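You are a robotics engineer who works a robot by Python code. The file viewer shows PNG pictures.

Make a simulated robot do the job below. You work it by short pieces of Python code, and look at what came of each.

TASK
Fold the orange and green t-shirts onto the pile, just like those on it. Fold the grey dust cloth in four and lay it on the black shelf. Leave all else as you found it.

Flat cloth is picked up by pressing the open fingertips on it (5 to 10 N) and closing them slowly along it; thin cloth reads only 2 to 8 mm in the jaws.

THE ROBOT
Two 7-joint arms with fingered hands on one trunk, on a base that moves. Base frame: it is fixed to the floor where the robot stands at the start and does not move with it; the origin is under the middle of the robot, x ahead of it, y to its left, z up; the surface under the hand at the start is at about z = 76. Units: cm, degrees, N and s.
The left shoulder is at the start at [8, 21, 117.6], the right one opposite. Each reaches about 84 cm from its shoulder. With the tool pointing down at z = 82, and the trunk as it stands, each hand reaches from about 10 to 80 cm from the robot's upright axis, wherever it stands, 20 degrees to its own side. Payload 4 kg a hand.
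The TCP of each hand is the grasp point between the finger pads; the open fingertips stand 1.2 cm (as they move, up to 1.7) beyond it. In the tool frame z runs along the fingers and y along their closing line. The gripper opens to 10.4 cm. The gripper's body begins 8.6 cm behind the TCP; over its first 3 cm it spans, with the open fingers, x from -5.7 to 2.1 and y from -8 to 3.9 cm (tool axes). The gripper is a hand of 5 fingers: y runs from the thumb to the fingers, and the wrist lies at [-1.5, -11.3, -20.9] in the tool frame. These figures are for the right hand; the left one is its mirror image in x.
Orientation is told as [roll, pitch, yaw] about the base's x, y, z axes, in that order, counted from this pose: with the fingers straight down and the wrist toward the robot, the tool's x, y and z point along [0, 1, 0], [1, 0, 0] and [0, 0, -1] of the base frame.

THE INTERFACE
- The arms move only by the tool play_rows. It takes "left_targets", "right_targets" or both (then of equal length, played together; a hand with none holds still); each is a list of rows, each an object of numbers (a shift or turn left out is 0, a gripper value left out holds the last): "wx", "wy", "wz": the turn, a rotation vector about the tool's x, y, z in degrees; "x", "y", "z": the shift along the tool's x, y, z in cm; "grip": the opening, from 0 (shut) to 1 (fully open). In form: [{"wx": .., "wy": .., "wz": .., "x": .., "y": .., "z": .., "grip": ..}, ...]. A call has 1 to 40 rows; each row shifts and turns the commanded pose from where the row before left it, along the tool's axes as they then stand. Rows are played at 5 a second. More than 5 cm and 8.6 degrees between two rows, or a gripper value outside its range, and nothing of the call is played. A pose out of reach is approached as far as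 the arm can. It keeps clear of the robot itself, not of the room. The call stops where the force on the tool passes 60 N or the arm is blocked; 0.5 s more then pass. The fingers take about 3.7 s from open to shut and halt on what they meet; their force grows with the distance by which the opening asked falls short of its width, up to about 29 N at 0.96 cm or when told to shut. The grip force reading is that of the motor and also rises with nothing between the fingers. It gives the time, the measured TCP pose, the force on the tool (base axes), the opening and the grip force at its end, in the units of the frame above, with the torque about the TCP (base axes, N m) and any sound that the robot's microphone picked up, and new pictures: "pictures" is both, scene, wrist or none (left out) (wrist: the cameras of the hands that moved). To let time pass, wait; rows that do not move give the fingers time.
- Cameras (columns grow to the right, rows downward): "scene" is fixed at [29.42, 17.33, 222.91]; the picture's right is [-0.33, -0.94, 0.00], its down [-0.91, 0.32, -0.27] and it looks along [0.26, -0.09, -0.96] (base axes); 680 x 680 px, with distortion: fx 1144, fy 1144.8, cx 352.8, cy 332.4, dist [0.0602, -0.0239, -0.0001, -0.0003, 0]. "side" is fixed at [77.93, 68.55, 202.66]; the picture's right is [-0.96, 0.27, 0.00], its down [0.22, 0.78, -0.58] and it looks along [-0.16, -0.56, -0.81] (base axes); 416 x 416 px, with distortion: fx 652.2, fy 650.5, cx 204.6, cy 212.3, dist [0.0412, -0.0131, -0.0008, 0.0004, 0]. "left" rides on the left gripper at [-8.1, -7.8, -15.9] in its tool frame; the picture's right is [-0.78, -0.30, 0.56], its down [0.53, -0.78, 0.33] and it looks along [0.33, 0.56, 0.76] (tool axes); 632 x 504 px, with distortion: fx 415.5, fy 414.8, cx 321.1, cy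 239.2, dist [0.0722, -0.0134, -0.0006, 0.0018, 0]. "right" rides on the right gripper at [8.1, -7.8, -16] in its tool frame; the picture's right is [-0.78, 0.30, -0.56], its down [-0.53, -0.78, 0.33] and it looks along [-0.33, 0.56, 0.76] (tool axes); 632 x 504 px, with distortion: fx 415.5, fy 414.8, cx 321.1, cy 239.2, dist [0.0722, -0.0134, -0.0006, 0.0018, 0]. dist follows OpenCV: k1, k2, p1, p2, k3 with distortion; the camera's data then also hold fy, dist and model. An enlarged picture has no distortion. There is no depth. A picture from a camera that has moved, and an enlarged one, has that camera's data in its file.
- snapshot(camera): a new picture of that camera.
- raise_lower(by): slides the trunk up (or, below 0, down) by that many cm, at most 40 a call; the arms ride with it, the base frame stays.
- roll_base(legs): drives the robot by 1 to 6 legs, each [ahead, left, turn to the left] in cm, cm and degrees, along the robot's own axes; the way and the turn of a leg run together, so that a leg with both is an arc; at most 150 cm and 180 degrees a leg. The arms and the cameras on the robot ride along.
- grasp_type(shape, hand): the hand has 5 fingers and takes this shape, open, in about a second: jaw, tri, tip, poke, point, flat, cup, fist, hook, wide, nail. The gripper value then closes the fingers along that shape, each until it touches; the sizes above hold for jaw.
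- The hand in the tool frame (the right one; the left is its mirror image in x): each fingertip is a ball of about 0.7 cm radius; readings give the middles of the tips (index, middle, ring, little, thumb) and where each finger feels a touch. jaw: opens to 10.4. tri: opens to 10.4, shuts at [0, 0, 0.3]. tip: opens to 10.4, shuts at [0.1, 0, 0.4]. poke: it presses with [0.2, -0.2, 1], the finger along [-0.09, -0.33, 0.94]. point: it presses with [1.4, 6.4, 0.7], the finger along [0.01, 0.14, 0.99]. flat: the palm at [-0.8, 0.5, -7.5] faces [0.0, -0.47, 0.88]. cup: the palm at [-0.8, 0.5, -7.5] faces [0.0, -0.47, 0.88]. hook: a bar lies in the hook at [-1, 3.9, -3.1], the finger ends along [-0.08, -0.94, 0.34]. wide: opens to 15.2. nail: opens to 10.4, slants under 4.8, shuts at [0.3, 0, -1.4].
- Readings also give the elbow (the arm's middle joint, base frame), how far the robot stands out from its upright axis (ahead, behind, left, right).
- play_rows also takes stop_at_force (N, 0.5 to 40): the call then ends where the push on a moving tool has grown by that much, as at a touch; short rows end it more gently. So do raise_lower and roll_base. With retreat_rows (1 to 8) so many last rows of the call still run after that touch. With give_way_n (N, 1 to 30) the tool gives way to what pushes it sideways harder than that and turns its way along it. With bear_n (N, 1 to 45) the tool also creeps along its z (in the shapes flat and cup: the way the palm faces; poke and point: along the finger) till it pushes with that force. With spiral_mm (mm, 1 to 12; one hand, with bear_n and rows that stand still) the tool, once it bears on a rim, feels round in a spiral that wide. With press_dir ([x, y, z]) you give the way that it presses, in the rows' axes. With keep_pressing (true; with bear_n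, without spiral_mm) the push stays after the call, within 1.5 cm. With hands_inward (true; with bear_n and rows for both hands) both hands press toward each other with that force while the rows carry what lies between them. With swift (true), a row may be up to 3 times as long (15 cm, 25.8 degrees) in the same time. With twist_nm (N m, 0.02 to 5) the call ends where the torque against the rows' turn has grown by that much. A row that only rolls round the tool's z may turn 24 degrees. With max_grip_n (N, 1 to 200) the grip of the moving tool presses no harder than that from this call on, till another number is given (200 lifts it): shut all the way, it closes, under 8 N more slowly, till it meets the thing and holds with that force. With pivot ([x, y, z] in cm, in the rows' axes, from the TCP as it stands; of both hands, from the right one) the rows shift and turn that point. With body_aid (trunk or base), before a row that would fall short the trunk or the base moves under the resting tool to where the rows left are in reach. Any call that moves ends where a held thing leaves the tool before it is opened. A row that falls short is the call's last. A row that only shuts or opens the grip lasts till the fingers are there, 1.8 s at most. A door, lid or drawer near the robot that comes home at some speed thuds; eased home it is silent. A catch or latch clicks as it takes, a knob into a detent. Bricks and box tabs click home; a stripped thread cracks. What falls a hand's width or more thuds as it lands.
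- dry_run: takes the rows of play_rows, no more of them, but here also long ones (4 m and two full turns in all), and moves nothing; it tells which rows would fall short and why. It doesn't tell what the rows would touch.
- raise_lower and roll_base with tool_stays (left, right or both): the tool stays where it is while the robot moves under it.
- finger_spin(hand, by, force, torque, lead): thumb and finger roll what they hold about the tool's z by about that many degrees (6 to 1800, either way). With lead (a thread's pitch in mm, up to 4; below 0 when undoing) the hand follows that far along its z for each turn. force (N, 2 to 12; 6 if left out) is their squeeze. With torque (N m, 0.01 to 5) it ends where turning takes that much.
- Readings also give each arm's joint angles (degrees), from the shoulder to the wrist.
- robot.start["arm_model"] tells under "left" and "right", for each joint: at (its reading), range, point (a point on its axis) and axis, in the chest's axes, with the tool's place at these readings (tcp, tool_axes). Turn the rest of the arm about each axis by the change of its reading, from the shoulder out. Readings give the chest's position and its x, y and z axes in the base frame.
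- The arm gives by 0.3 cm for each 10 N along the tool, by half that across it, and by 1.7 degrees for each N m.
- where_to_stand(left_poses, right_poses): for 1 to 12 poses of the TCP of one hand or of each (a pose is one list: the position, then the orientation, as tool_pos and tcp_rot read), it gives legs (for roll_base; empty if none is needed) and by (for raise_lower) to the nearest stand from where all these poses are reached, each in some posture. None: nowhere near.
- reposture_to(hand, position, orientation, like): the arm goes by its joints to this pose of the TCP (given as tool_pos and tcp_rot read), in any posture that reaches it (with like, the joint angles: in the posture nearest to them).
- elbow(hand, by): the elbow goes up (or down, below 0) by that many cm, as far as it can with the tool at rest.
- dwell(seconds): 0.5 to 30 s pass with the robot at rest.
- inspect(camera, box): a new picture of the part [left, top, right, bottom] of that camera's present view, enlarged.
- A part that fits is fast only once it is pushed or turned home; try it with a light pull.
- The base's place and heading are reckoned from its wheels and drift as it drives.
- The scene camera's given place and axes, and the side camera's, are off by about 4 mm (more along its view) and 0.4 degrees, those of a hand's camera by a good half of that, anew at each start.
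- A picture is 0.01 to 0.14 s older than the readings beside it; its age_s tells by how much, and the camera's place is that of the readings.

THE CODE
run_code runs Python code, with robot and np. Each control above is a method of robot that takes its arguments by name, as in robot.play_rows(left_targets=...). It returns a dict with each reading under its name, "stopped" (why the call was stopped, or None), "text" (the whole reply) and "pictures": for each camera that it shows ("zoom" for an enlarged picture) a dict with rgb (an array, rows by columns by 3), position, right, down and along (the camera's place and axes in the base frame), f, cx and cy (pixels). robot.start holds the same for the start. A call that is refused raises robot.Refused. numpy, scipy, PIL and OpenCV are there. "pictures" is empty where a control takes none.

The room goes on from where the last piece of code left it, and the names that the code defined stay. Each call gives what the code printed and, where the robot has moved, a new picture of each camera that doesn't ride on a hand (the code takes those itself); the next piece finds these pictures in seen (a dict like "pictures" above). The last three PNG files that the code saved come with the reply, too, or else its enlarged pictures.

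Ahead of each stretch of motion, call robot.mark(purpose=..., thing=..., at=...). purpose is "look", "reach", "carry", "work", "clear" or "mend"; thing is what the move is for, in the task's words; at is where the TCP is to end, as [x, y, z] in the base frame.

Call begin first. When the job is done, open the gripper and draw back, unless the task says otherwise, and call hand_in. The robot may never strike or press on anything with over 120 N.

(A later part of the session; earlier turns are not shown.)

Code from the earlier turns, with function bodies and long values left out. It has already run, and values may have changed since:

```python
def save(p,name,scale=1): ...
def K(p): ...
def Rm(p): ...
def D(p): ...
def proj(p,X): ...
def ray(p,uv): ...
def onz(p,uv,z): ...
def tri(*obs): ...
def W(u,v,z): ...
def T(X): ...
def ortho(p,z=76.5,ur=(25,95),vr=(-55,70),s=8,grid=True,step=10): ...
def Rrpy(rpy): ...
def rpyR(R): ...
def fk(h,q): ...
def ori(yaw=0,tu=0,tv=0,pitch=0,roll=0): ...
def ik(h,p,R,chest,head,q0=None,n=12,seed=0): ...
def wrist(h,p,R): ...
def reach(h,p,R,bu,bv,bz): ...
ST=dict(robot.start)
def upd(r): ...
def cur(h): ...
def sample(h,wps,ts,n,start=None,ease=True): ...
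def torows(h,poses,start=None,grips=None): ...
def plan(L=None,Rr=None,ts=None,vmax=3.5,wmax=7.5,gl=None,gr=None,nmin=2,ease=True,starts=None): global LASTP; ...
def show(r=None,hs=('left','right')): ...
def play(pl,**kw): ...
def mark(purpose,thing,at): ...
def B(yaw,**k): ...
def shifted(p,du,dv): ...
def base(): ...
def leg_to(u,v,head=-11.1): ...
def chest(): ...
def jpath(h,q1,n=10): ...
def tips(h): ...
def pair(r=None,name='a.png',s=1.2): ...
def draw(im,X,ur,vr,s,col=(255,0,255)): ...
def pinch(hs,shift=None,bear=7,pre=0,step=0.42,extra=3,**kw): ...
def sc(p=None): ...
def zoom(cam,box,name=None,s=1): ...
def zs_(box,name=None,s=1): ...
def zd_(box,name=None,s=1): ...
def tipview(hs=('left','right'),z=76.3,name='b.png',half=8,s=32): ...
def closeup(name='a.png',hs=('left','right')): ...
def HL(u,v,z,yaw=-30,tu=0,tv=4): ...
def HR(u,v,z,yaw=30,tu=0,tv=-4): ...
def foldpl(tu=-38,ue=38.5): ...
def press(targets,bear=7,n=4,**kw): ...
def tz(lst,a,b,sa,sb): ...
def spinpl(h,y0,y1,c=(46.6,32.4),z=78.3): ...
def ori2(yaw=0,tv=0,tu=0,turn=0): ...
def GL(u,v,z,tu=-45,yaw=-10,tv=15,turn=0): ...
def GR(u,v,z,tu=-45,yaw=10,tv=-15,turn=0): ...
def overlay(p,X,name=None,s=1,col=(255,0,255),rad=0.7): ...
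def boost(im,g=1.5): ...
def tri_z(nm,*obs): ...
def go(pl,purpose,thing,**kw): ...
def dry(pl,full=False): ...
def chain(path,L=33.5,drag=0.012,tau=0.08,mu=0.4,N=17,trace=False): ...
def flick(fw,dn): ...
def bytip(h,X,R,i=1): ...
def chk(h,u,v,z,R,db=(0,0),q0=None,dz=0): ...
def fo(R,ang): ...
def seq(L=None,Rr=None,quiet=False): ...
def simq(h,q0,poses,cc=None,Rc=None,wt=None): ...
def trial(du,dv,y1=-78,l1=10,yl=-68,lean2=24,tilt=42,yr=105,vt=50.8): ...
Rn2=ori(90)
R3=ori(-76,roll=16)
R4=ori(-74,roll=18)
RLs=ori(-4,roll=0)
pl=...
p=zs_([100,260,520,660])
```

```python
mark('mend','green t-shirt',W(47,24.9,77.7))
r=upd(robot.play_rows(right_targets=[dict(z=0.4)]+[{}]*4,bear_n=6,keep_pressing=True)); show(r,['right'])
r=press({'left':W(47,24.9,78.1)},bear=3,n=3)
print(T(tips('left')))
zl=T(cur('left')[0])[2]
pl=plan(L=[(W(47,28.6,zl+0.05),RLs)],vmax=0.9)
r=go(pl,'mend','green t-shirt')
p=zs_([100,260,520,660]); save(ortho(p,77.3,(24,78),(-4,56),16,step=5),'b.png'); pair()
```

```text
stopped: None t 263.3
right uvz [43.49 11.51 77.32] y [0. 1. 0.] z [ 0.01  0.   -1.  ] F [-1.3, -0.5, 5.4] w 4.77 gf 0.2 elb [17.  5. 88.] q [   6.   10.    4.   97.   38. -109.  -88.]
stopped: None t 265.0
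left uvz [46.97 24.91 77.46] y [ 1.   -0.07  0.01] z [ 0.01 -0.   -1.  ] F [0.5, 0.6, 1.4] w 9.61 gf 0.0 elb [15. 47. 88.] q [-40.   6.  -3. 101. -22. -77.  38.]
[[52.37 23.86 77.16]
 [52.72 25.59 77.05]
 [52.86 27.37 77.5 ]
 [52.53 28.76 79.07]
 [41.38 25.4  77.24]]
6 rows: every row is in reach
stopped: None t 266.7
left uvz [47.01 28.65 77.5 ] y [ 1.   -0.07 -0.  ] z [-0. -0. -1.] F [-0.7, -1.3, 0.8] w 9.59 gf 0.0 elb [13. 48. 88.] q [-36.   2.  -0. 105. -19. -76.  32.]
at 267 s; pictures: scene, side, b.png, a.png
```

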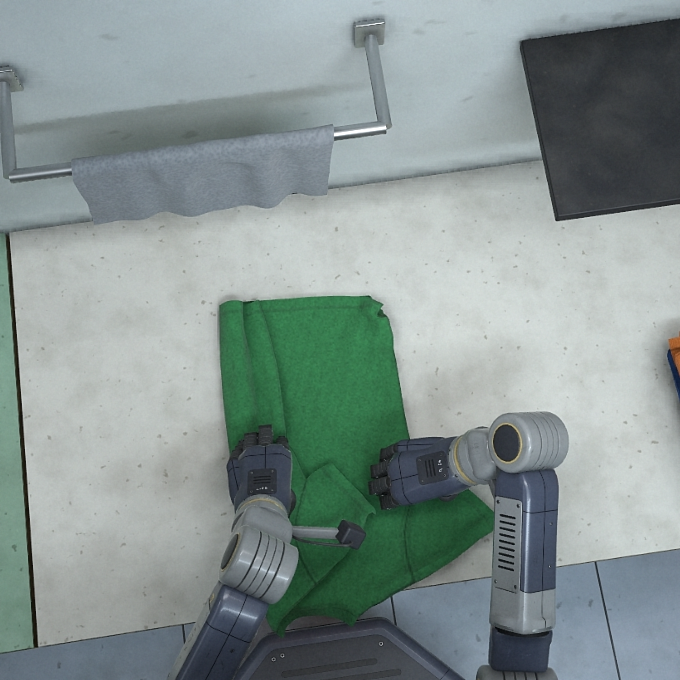

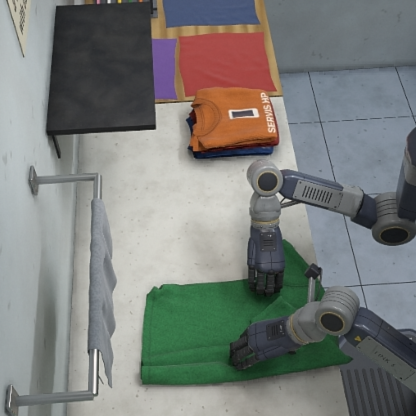

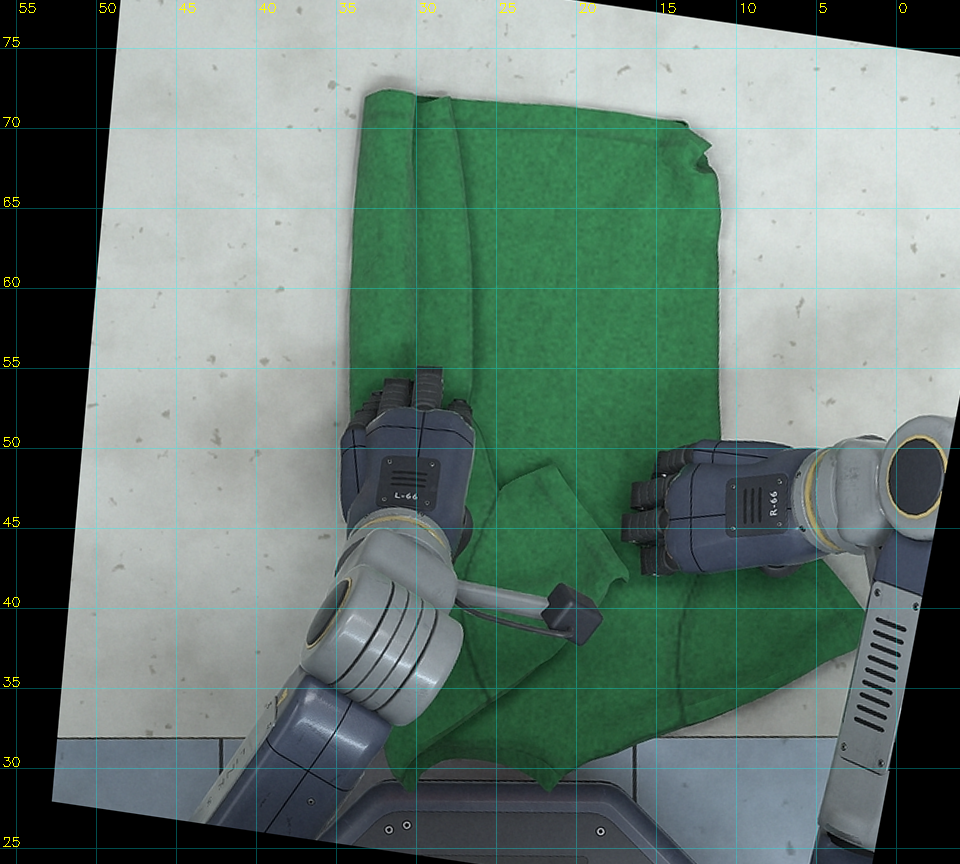

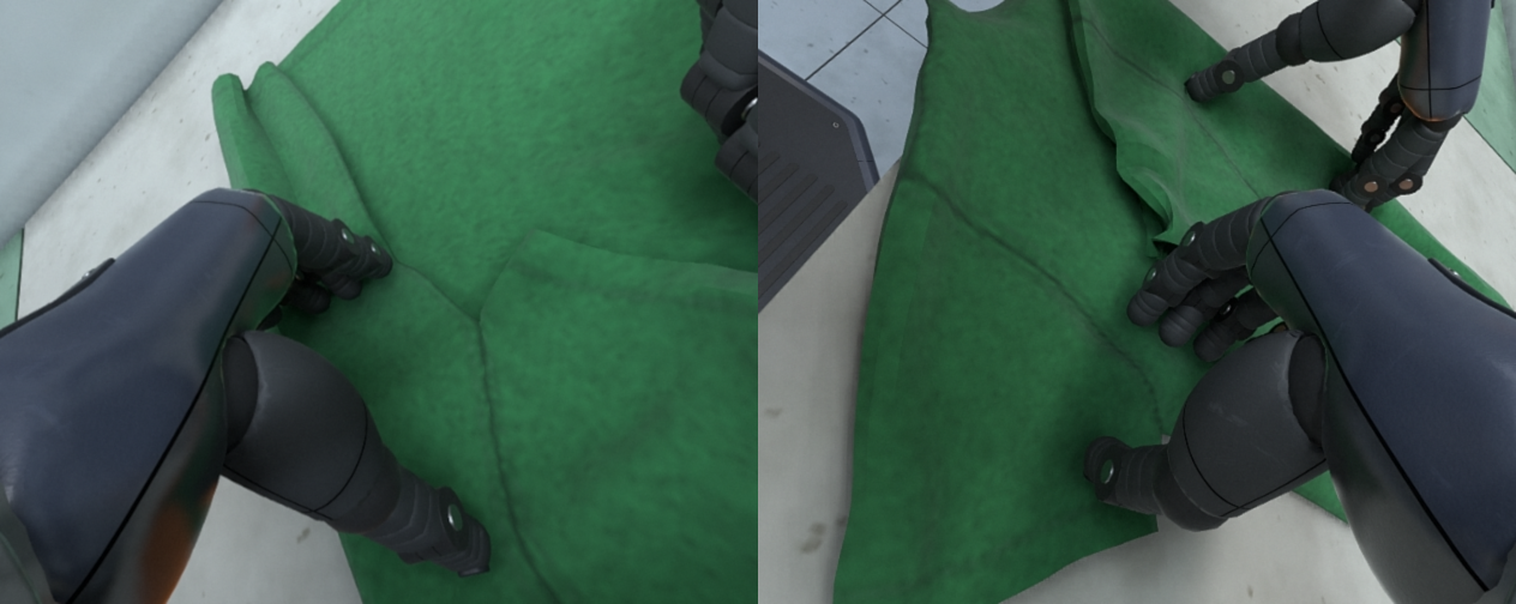

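```python
pl=plan(L=[(W(47,30.7,zl+0.08),RLs)],vmax=0.8)
r=go(pl,'mend','green t-shirt')
p=zs_([100,260,520,660]); save(ortho(p,77.3,(24,78),(-4,56),16,step=5),'b.png'); pair()
z3=zd_([120,260,370,416],'c.png',2.6)
```

```text
4 rows: every row is in reach
stopped: None t 268.3
left uvz [47.   30.67 77.51] y [ 1.   -0.07  0.  ] z [ 0.  0. -1.] F [-1.3, -1.1, 2.0] w 9.56 gf 0.1 elb [12. 48. 88.] q [-34.  -0.   1. 108. -18. -75.  29.]
at 268 s; pictures: scene, side, b.png, a.png, c.png
```

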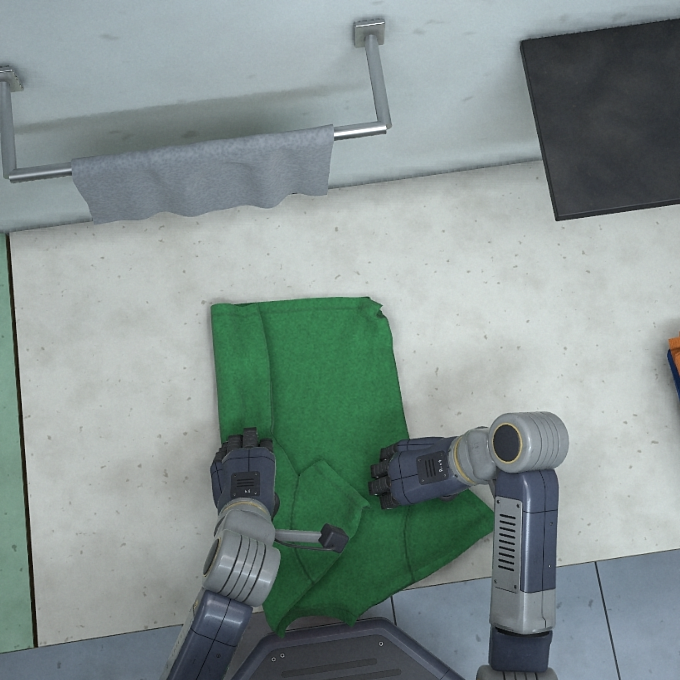

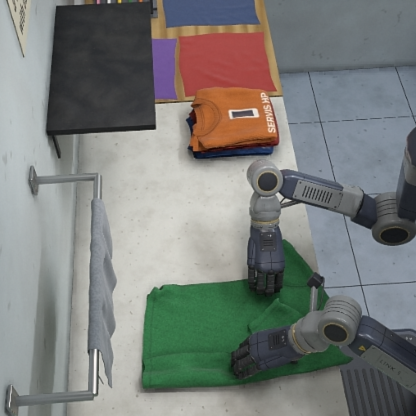

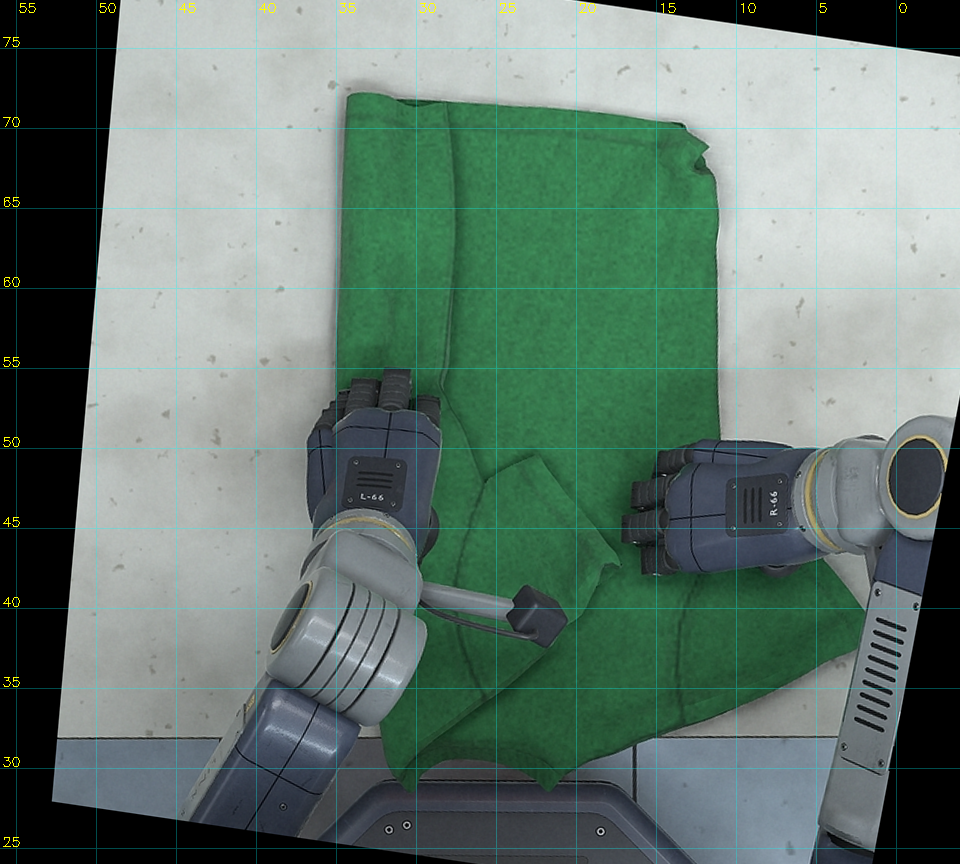

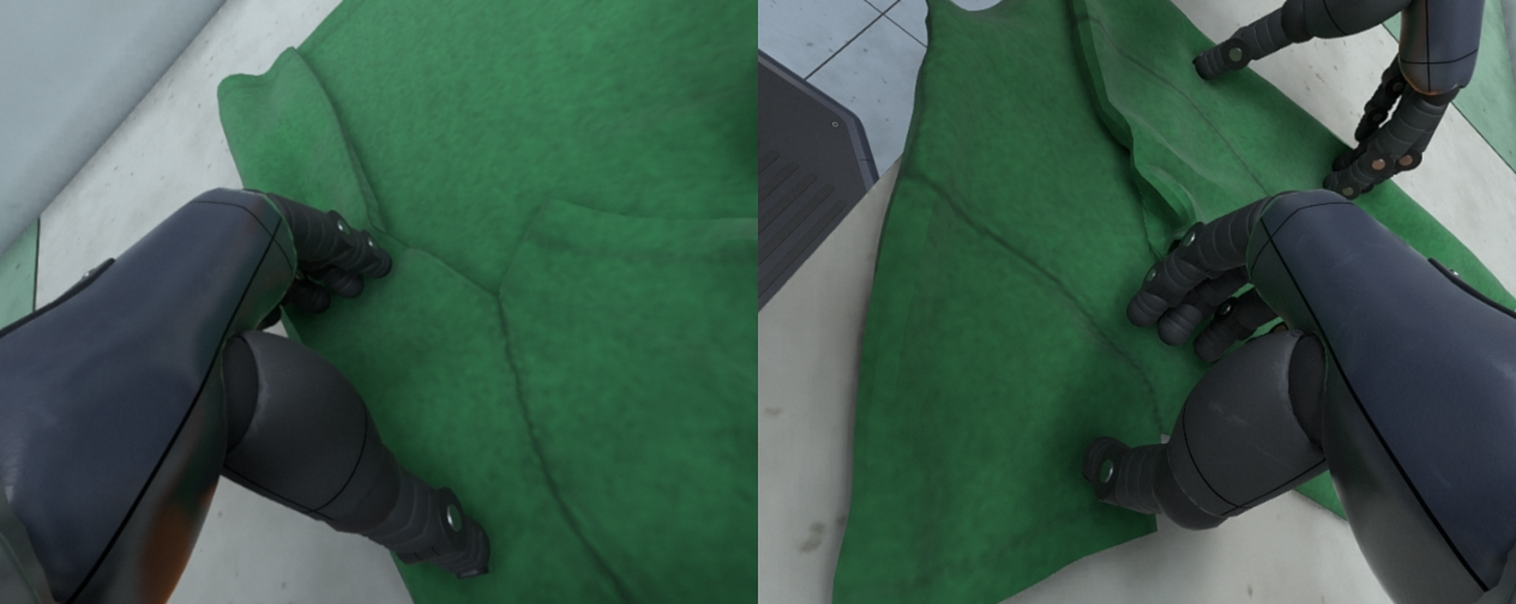

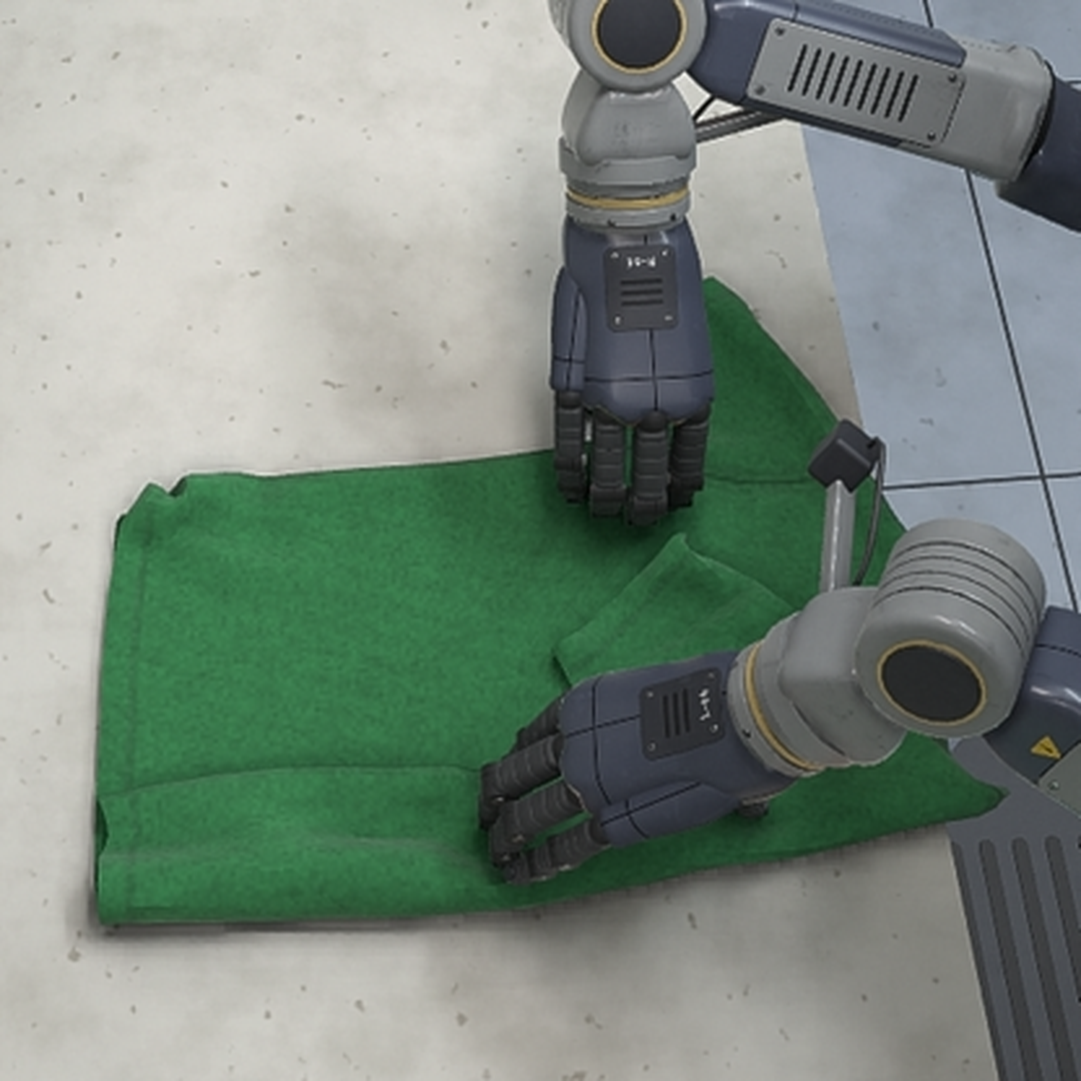

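```python
pl=plan(L=[(W(46.3,30.7,80.0),RLs),(W(41.5,28.3,80.8),RLs),(W(38.2,27.0,79.6),RLs),(W(38.0,27.0,78.3),RLs)],gl={0.25:0.5},vmax=2.5)
r=go(pl,'mend','green t-shirt')
r=press({'left':W(38,27,77.8)},bear=3,n=2); zl=T(cur('left')[0])[2]
print(T(tips('left')))
pl=plan(L=[(W(37.7,31.3,zl+0.05),RLs)],vmax=0.9)
r=go(pl,'mend','green t-shirt')
p=zs_([100,260,520,660]); save(ortho(p,77.3,(24,78),(-4,56),16,step=5),'b.png'); pair()
z3=zd_([120,260,370,416],'c.png',2.6)
```

```text
8 rows: every row is in reach
stopped: None t 270.5
left uvz [37.97 27.03 78.28] y [ 1.   -0.06 -0.  ] z [-0. -0. -1.] F [-0.2, 0.8, -0.6] w 5.26 gf 0.2 elb [10. 52. 88.] q [-44.  -8. -10. 116. -29. -83.  47.]
stopped: None t 271.6
left uvz [38.02 26.95 77.55] y [ 1.   -0.06  0.  ] z [-0. -0. -1.] F [0.0, -0.6, 3.8] w 5.22 gf 0.1 elb [10. 52. 88.] q [-43.  -8. -10. 114. -29. -81.  48.]
[[41.25 26.14 77.16]
 [41.4  27.91 77.18]
 [41.52 29.49 77.54]
 [41.79 30.99 78.77]
 [34.62 27.13 77.25]]
6 rows: every row is in reach
stopped: None t 273.3
left uvz [37.74 31.23 77.54] y [ 1.   -0.07 -0.01] z [-0.01  0.   -1.  ] F [-1.2, -2.0, 1.5] w 5.2 gf 0.0 elb [ 6. 54. 89.] q [-40. -16.  -5. 120. -26. -76.  41.]
at 273 s; pictures: scene, side, b.png, a.png, c.png
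```

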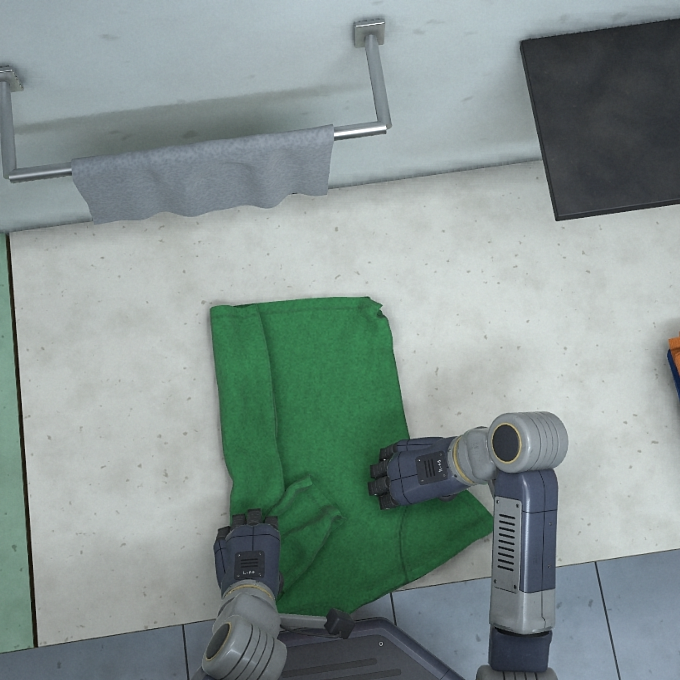

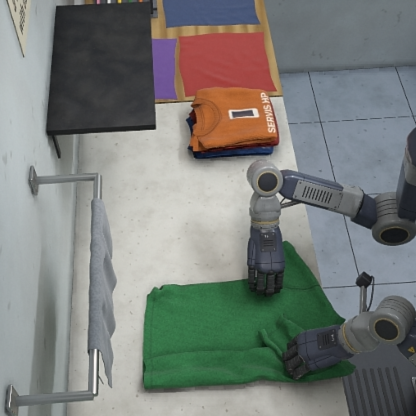

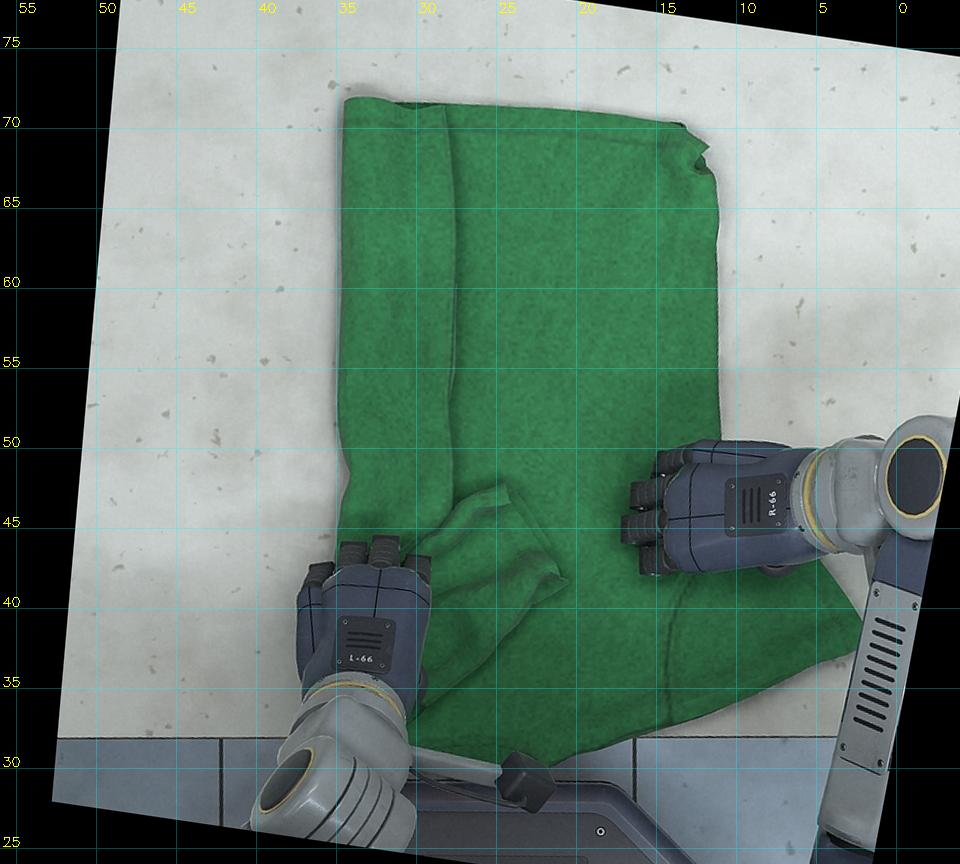

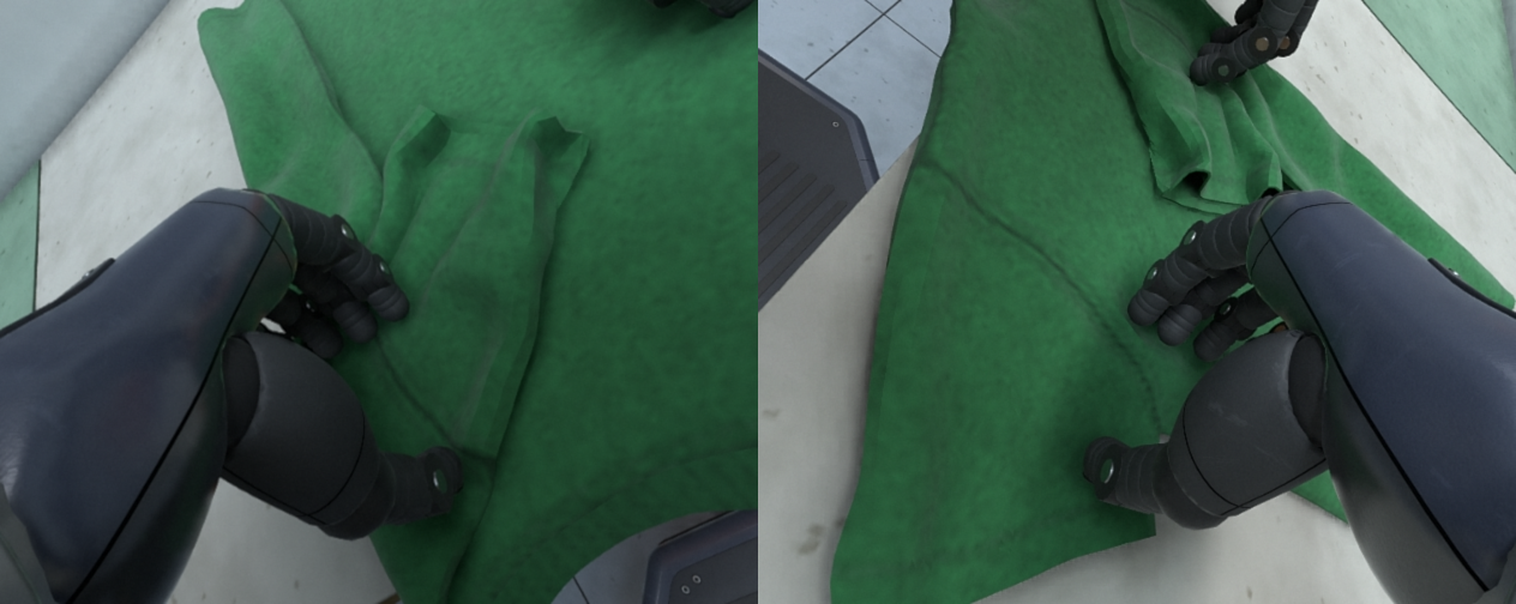

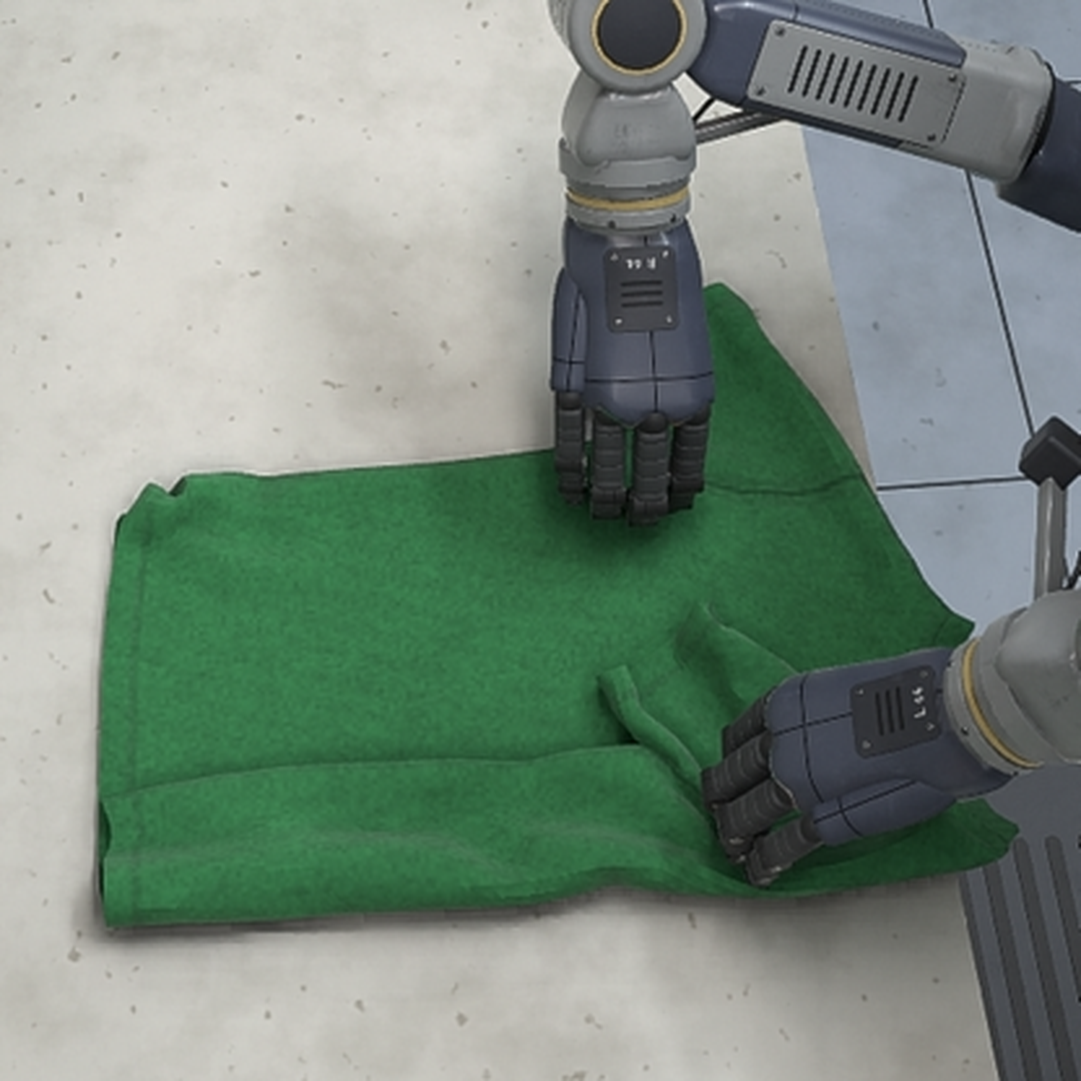

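```python
z=zs_([340,270,420,350]); save(ortho(z,76.7,(62,74),(7,19),60,step=1),'a.png')
z2=zd_([135,275,175,315],'b.png',1.8)
z3=zd_([260,225,340,305],'c.png',1.8)
```

```text
at 273 s; pictures: a.png, b.png, c.png
```

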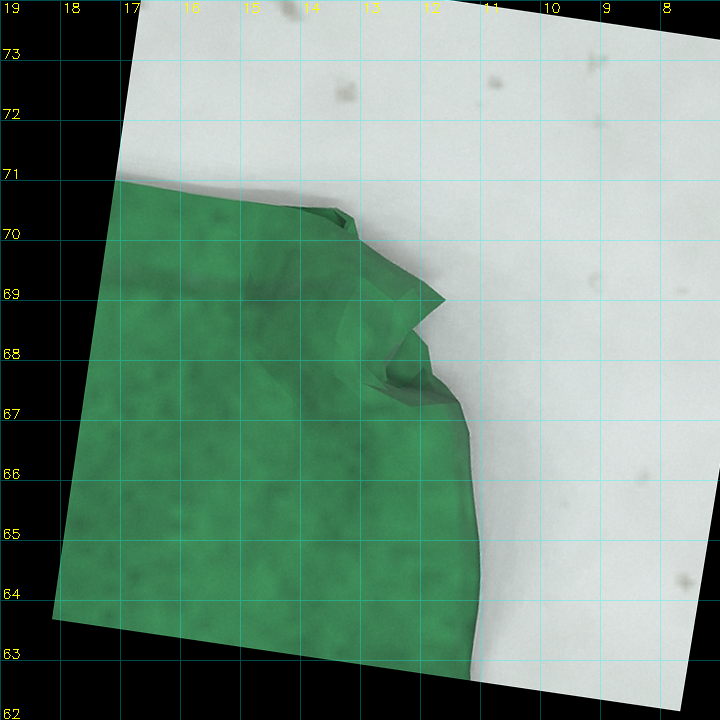

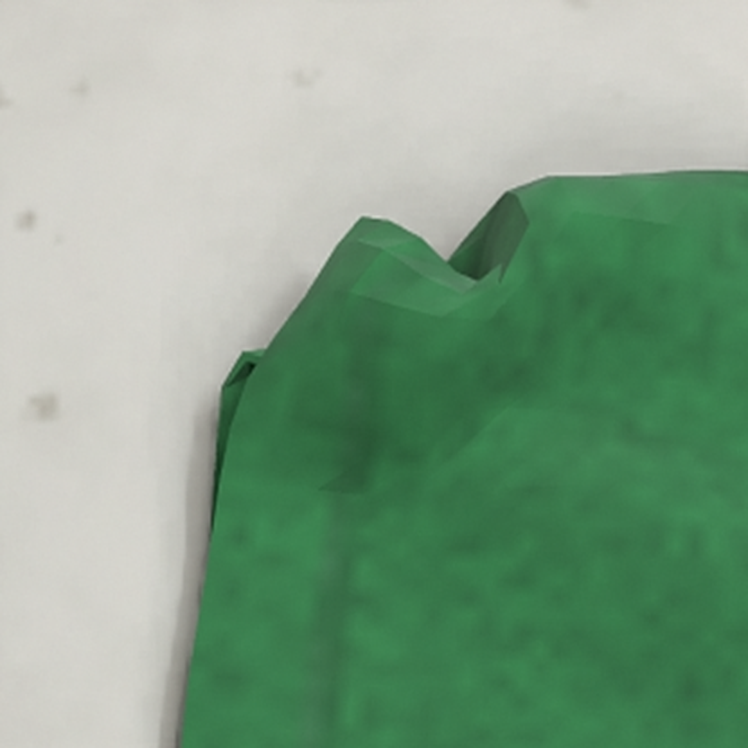

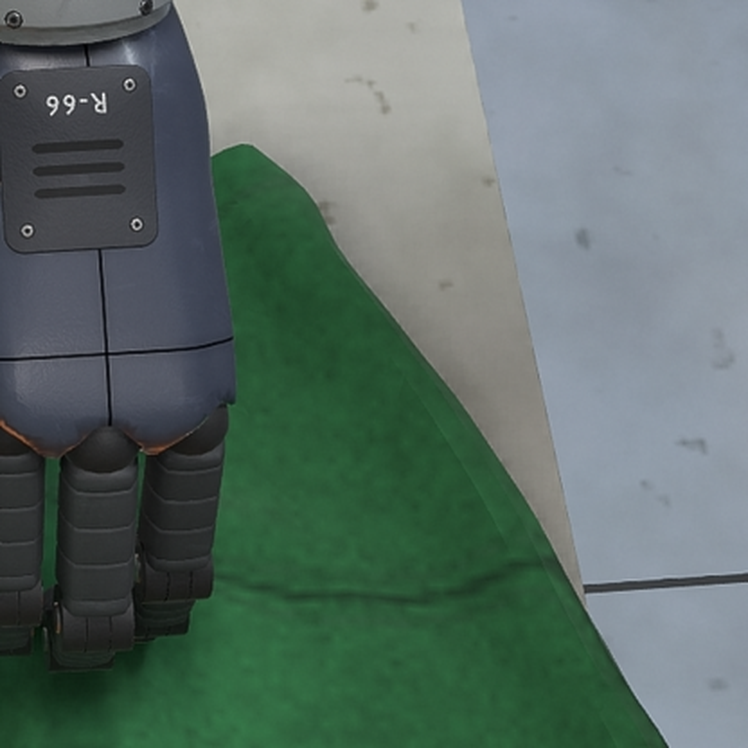

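```python
def trial(yr,ror,tr,yl=-78,rol=14,tl=38):
    Rl=ori(yl,roll=rol); Rn=ori(yr,roll=ror)
    Ls=[(W(40,31,82),RLs),(W(54,23,84),ori(-45,roll=6)),(W(66.5,13.8,78.3),Rl),(W(66.8,15.1,77.3),Rl),(W(66.8,17.5,80.3),fo(Rl,-tl/2)),(W(66.8,20.5,79.2),fo(Rl,-tl)),(W(66.8,20,79.5),fo(Rl,0)),(W(66.8,27,79.5),fo(Rl,0))]
    Rs=[(W(43,11,80),Rn2),(W(41,8,81),Rn),(W(39,5,78.3),Rn),(W(39,5.3,77.3),Rn),(W(39,17,87),fo(Rn,-tr/2)),(W(39,29.2,80.4),fo(Rn,-tr)),(W(39,27,79.5),Rn),(W(39,35,79.5),Rn)]
    print((yr,ror,tr,yl,rol,tl),end=' '); t=seq(Ls,Rs,True); print(t[:170])
    q,P=simq('left',ST['left_joint angles'],Ls[:6]); q2,P2=simq('right',ST['right_joint angles'],Rs[:6]); print('   L',q.round(0),P[1].round(0),'R',q2.round(0),P2[1].round(0),P2[2].round(0))
for a in [(90,0,30),(75,0,30),(75,0,40),(65,0,35),(75,-8,35),(75,0,25),(90,-10,35)]: trial(*a)
```

```text
(90, 0, 30, -78, 14, 38) every row is in reach
   L [ -14.   41.   18.   38.   66.  -66. -101.] [31. 42. 94.] R [ -27.   25.  -20.   92.   14. -110.  -38.] [24. 10. 90.] [ 40.  30. 104.]
(75, 0, 30, -78, 14, 38) every row is in reach
   L [ -14.   41.   18.   38.   66.  -66. -101.] [31. 42. 94.] R [ -28.   22.  -22.   97.    5. -106.  -26.] [22.  9. 89.] [ 38.  30. 104.]
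(75, 0, 40, -78, 14, 38) every row is in reach
   L [ -14.   41.   18.   38.   66.  -66. -101.] [31. 42. 94.] R [ -33.   27.  -24.   89.    1. -112.  -23.] [24. 11. 90.] [ 38.  34. 104.]
(65, 0, 35, -78, 14, 38) every row is in reach
   L [ -14.   41.   18.   38.   66.  -66. -101.] [31. 42. 94.] R [ -32.   22.  -25.   95.   -3. -108.  -16.] [22.  9. 89.] [ 36.  32. 104.]
(75, -8, 35, -78, 14, 38) every row is in reach
   L [ -14.   41.   18.   38.   66.  -66. -101.] [31. 42. 94.] R [ -32.   22.  -27.   96.   -3. -107.  -27.] [22.  9. 89.] [ 35.  33. 104.]
(75, 0, 25, -78, 14, 38) every row is in reach
   L [ -14.   41.   18.   38.   66.  -66. -101.] [31. 42. 94.] R [ -26.   19.  -21.  100.    8. -103.  -27.] [21.  8. 89.] [ 38.  28. 104.]
(90, -10, 35, -78, 14, 38) every row is in reach
   L [ -14.   41.   18.   38.   66.  -66. -101.] [31. 42. 94.] R [ -30.   24.  -25.   94.    5. -109.  -41.] [23. 10. 89.] [ 37.  32. 104.]
at 273 s; pictures: scene, side
```

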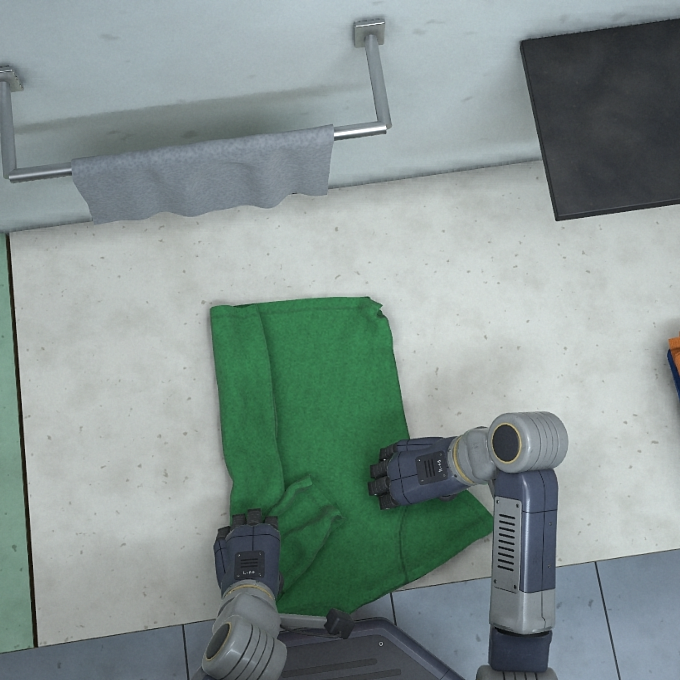

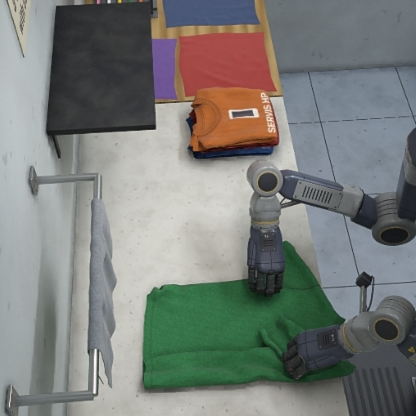

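```python
Rl=ori(-80,roll=12); Rn=ori(80)
pl=plan(L=[(W(38.3,31.2,80.8),RLs),(W(52,24,84),ori(-42,roll=6)),(W(64.5,15,81.3),Rl),(W(66.3,13.9,78.4),Rl)],
        Rr=[(W(43.3,11.2,79.6),Rn2),(W(41.3,8,80.6),ori(85)),(W(39.5,5.6,79.8),Rn),(W(39.2,5.1,78.4),Rn)],gl={0.25:0.27},gr={0.25:0.27},vmax=4,wmax=8)
r=go(pl,'reach','green t-shirt')
tipview(z=76.5); pair()
p=zs_([100,260,520,660]); save(ortho(p,77.3,(24,78),(-4,56),16,step=5),'c.png')
print(T(tips('left')),T(tips('right')))
```

```text
15 rows: every row is in reach
stopped: None t 276.8
left uvz [66.29 13.94 78.32] y [ 0.18 -0.98 -0.  ] z [ 0.21  0.04 -0.98] F [0.4, 0.1, -1.9] w 2.84 gf 0.2 elb [34. 38. 98.] q [-25.  52.   0.  38.  27. -60. -66.]
right uvz [39.18  5.03 78.04] y [ 0.17  0.99 -0.01] z [-0.01 -0.   -1.  ] F [-0.7, 0.6, 1.8] w 2.84 gf 0.0 elb [13.  5. 88.] q [  31.    3.   -7.  106.   40. -114.  -90.]
[[66.15 11.85 77.83]
 [67.85 12.14 78.16]
 [69.37 12.3  78.88]
 [70.48 12.35 80.32]
 [66.01 16.02 78.05]] [[38.98  7.15 77.65]
 [40.55  6.94 77.71]
 [42.28  6.75 77.94]
 [43.8   6.66 79.23]
 [38.82  2.87 77.71]]
at 277 s; pictures: scene, side, b.png, a.png, c.png
```

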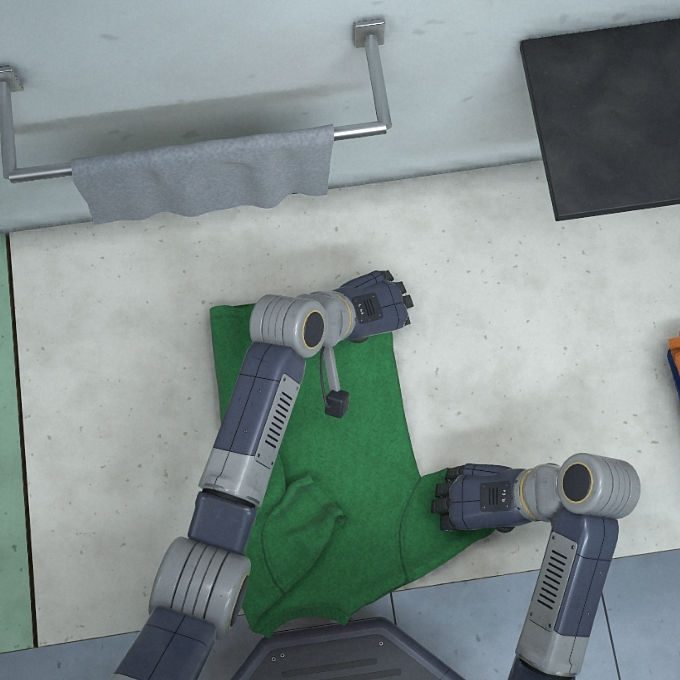

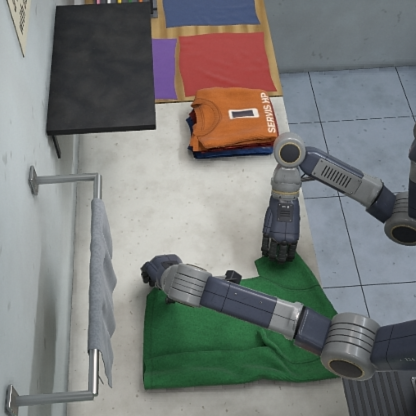

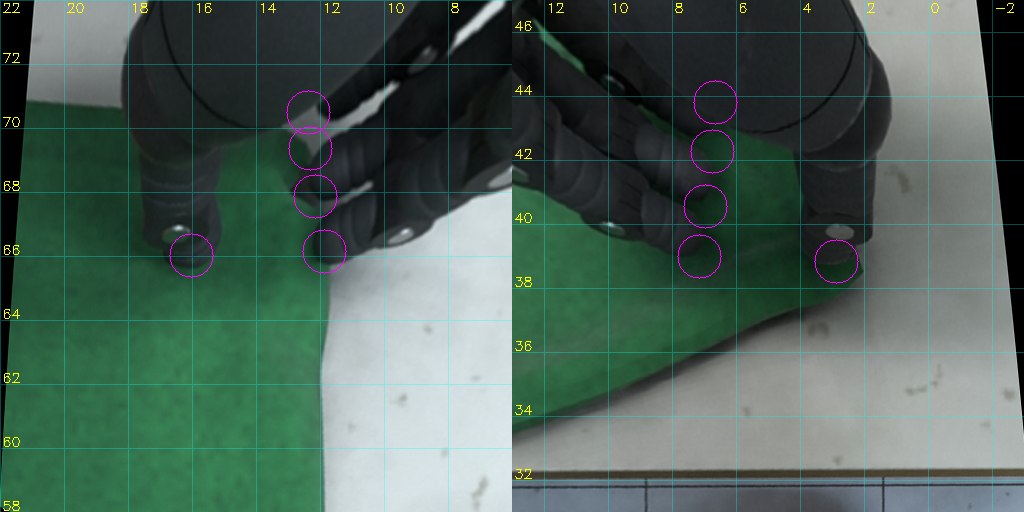

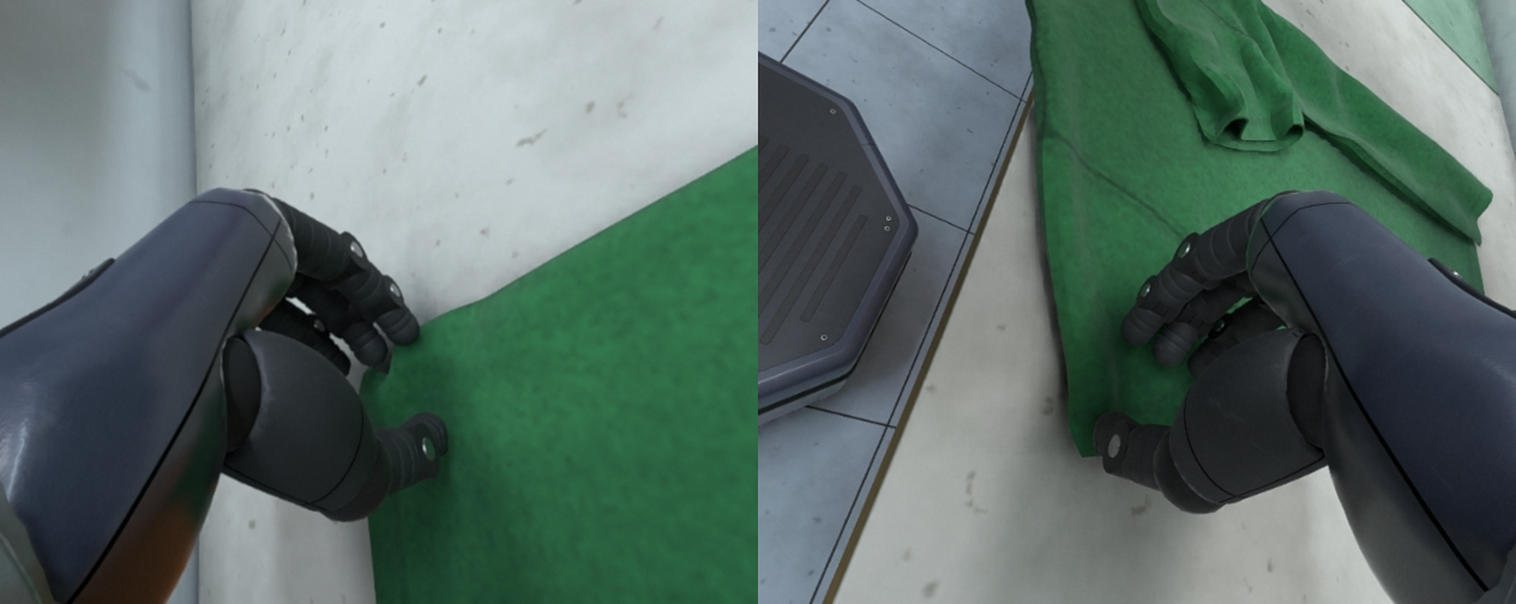

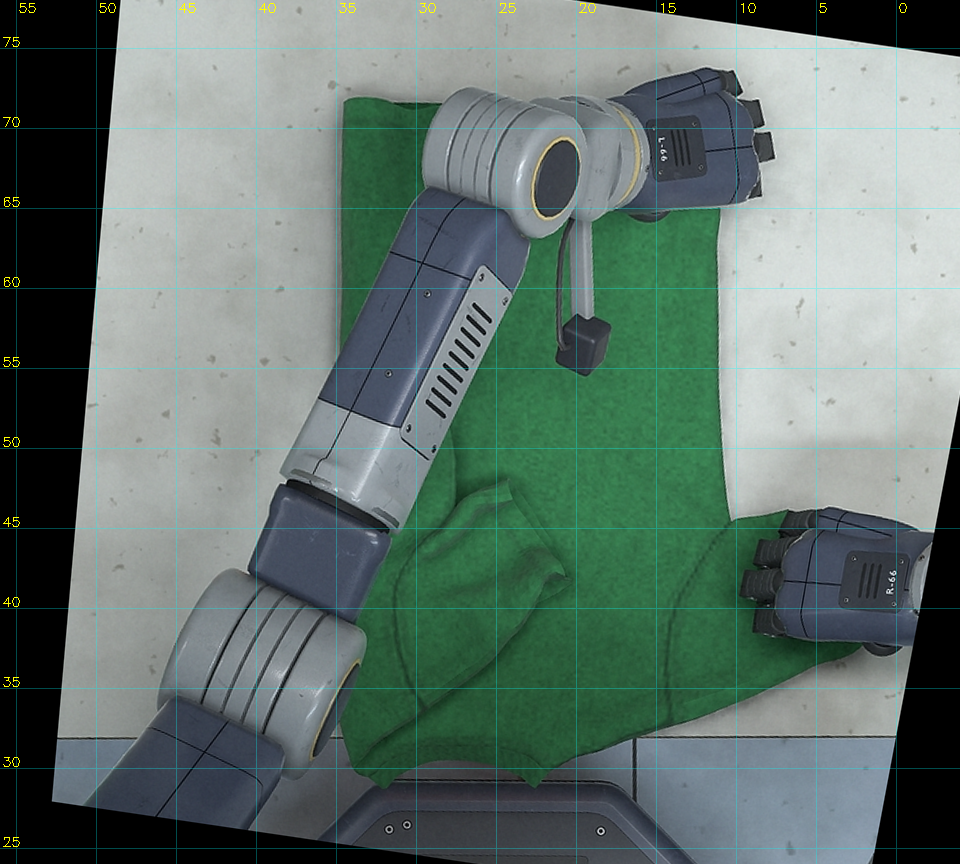

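```python
mark('reach','green t-shirt',W(66.3,15.6,77.3))
r=press({'left':W(66.35,14.4,77.7),'right':W(39.2,5.1,77.6)},bear=7,n=3,max_grip_n=12)
r=pinch(['left','right'],{'left':-1.2,'right':1.2},max_grip_n=12)
closeup()
```

```text
stopped: None t 278.2
left uvz [66.55 14.35 77.36] y [ 0.18 -0.98  0.01] z [ 0.21  0.03 -0.98] F [-1.3, -1.0, 6.4] w 2.84 gf 0.1 elb [34. 38. 98.] q [-25.  52.   0.  36.  28. -58. -68.]
right uvz [39.19  5.13 77.43] y [ 0.17  0.99 -0.01] z [-0.01 -0.   -1.  ] F [-0.7, 0.3, 2.1] w 2.86 gf 0.0 elb [13.  5. 88.] q [  31.    3.   -7.  105.   39. -113.  -91.]
stopped: None t 280.5
left uvz [66.34 15.48 77.25] y [ 0.18 -0.98  0.01] z [ 0.21  0.03 -0.98] F [-0.8, -1.5, 7.9] w 1.08 gf 11.8 elb [34. 38. 97.] q [-24.  50.   1.  38.  28. -60. -69.]
right uvz [39.38  6.24 77.18] y [ 0.17  0.99 -0.  ] z [-0.01 -0.   -1.  ] F [-2.2, -2.1, 8.3] w 0.97 gf 11.8 elb [13.  5. 88.] q [  30.    2.   -8.  105.   39. -111.  -89.]
left [[-0.47, 1.08, 0.27], [1.1, 0.9, 0.3], [2.77, 0.71, 0.08], [4.31, 0.88, -1.15], [-0.1, -0.42, 0.02]] {'left_touch': [[-0.84, 1.13, 1.08], None, None, None, None]}
right [[0.58, 1.04, 0.26], [-1.06, 0.92, 0.18], [-2.81, 0.84, -0.01], [-4.3, 0.94, -1.14], [0.14, -0.41, -0.04]] {}
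at 280 s; pictures: scene, side, a.png
```

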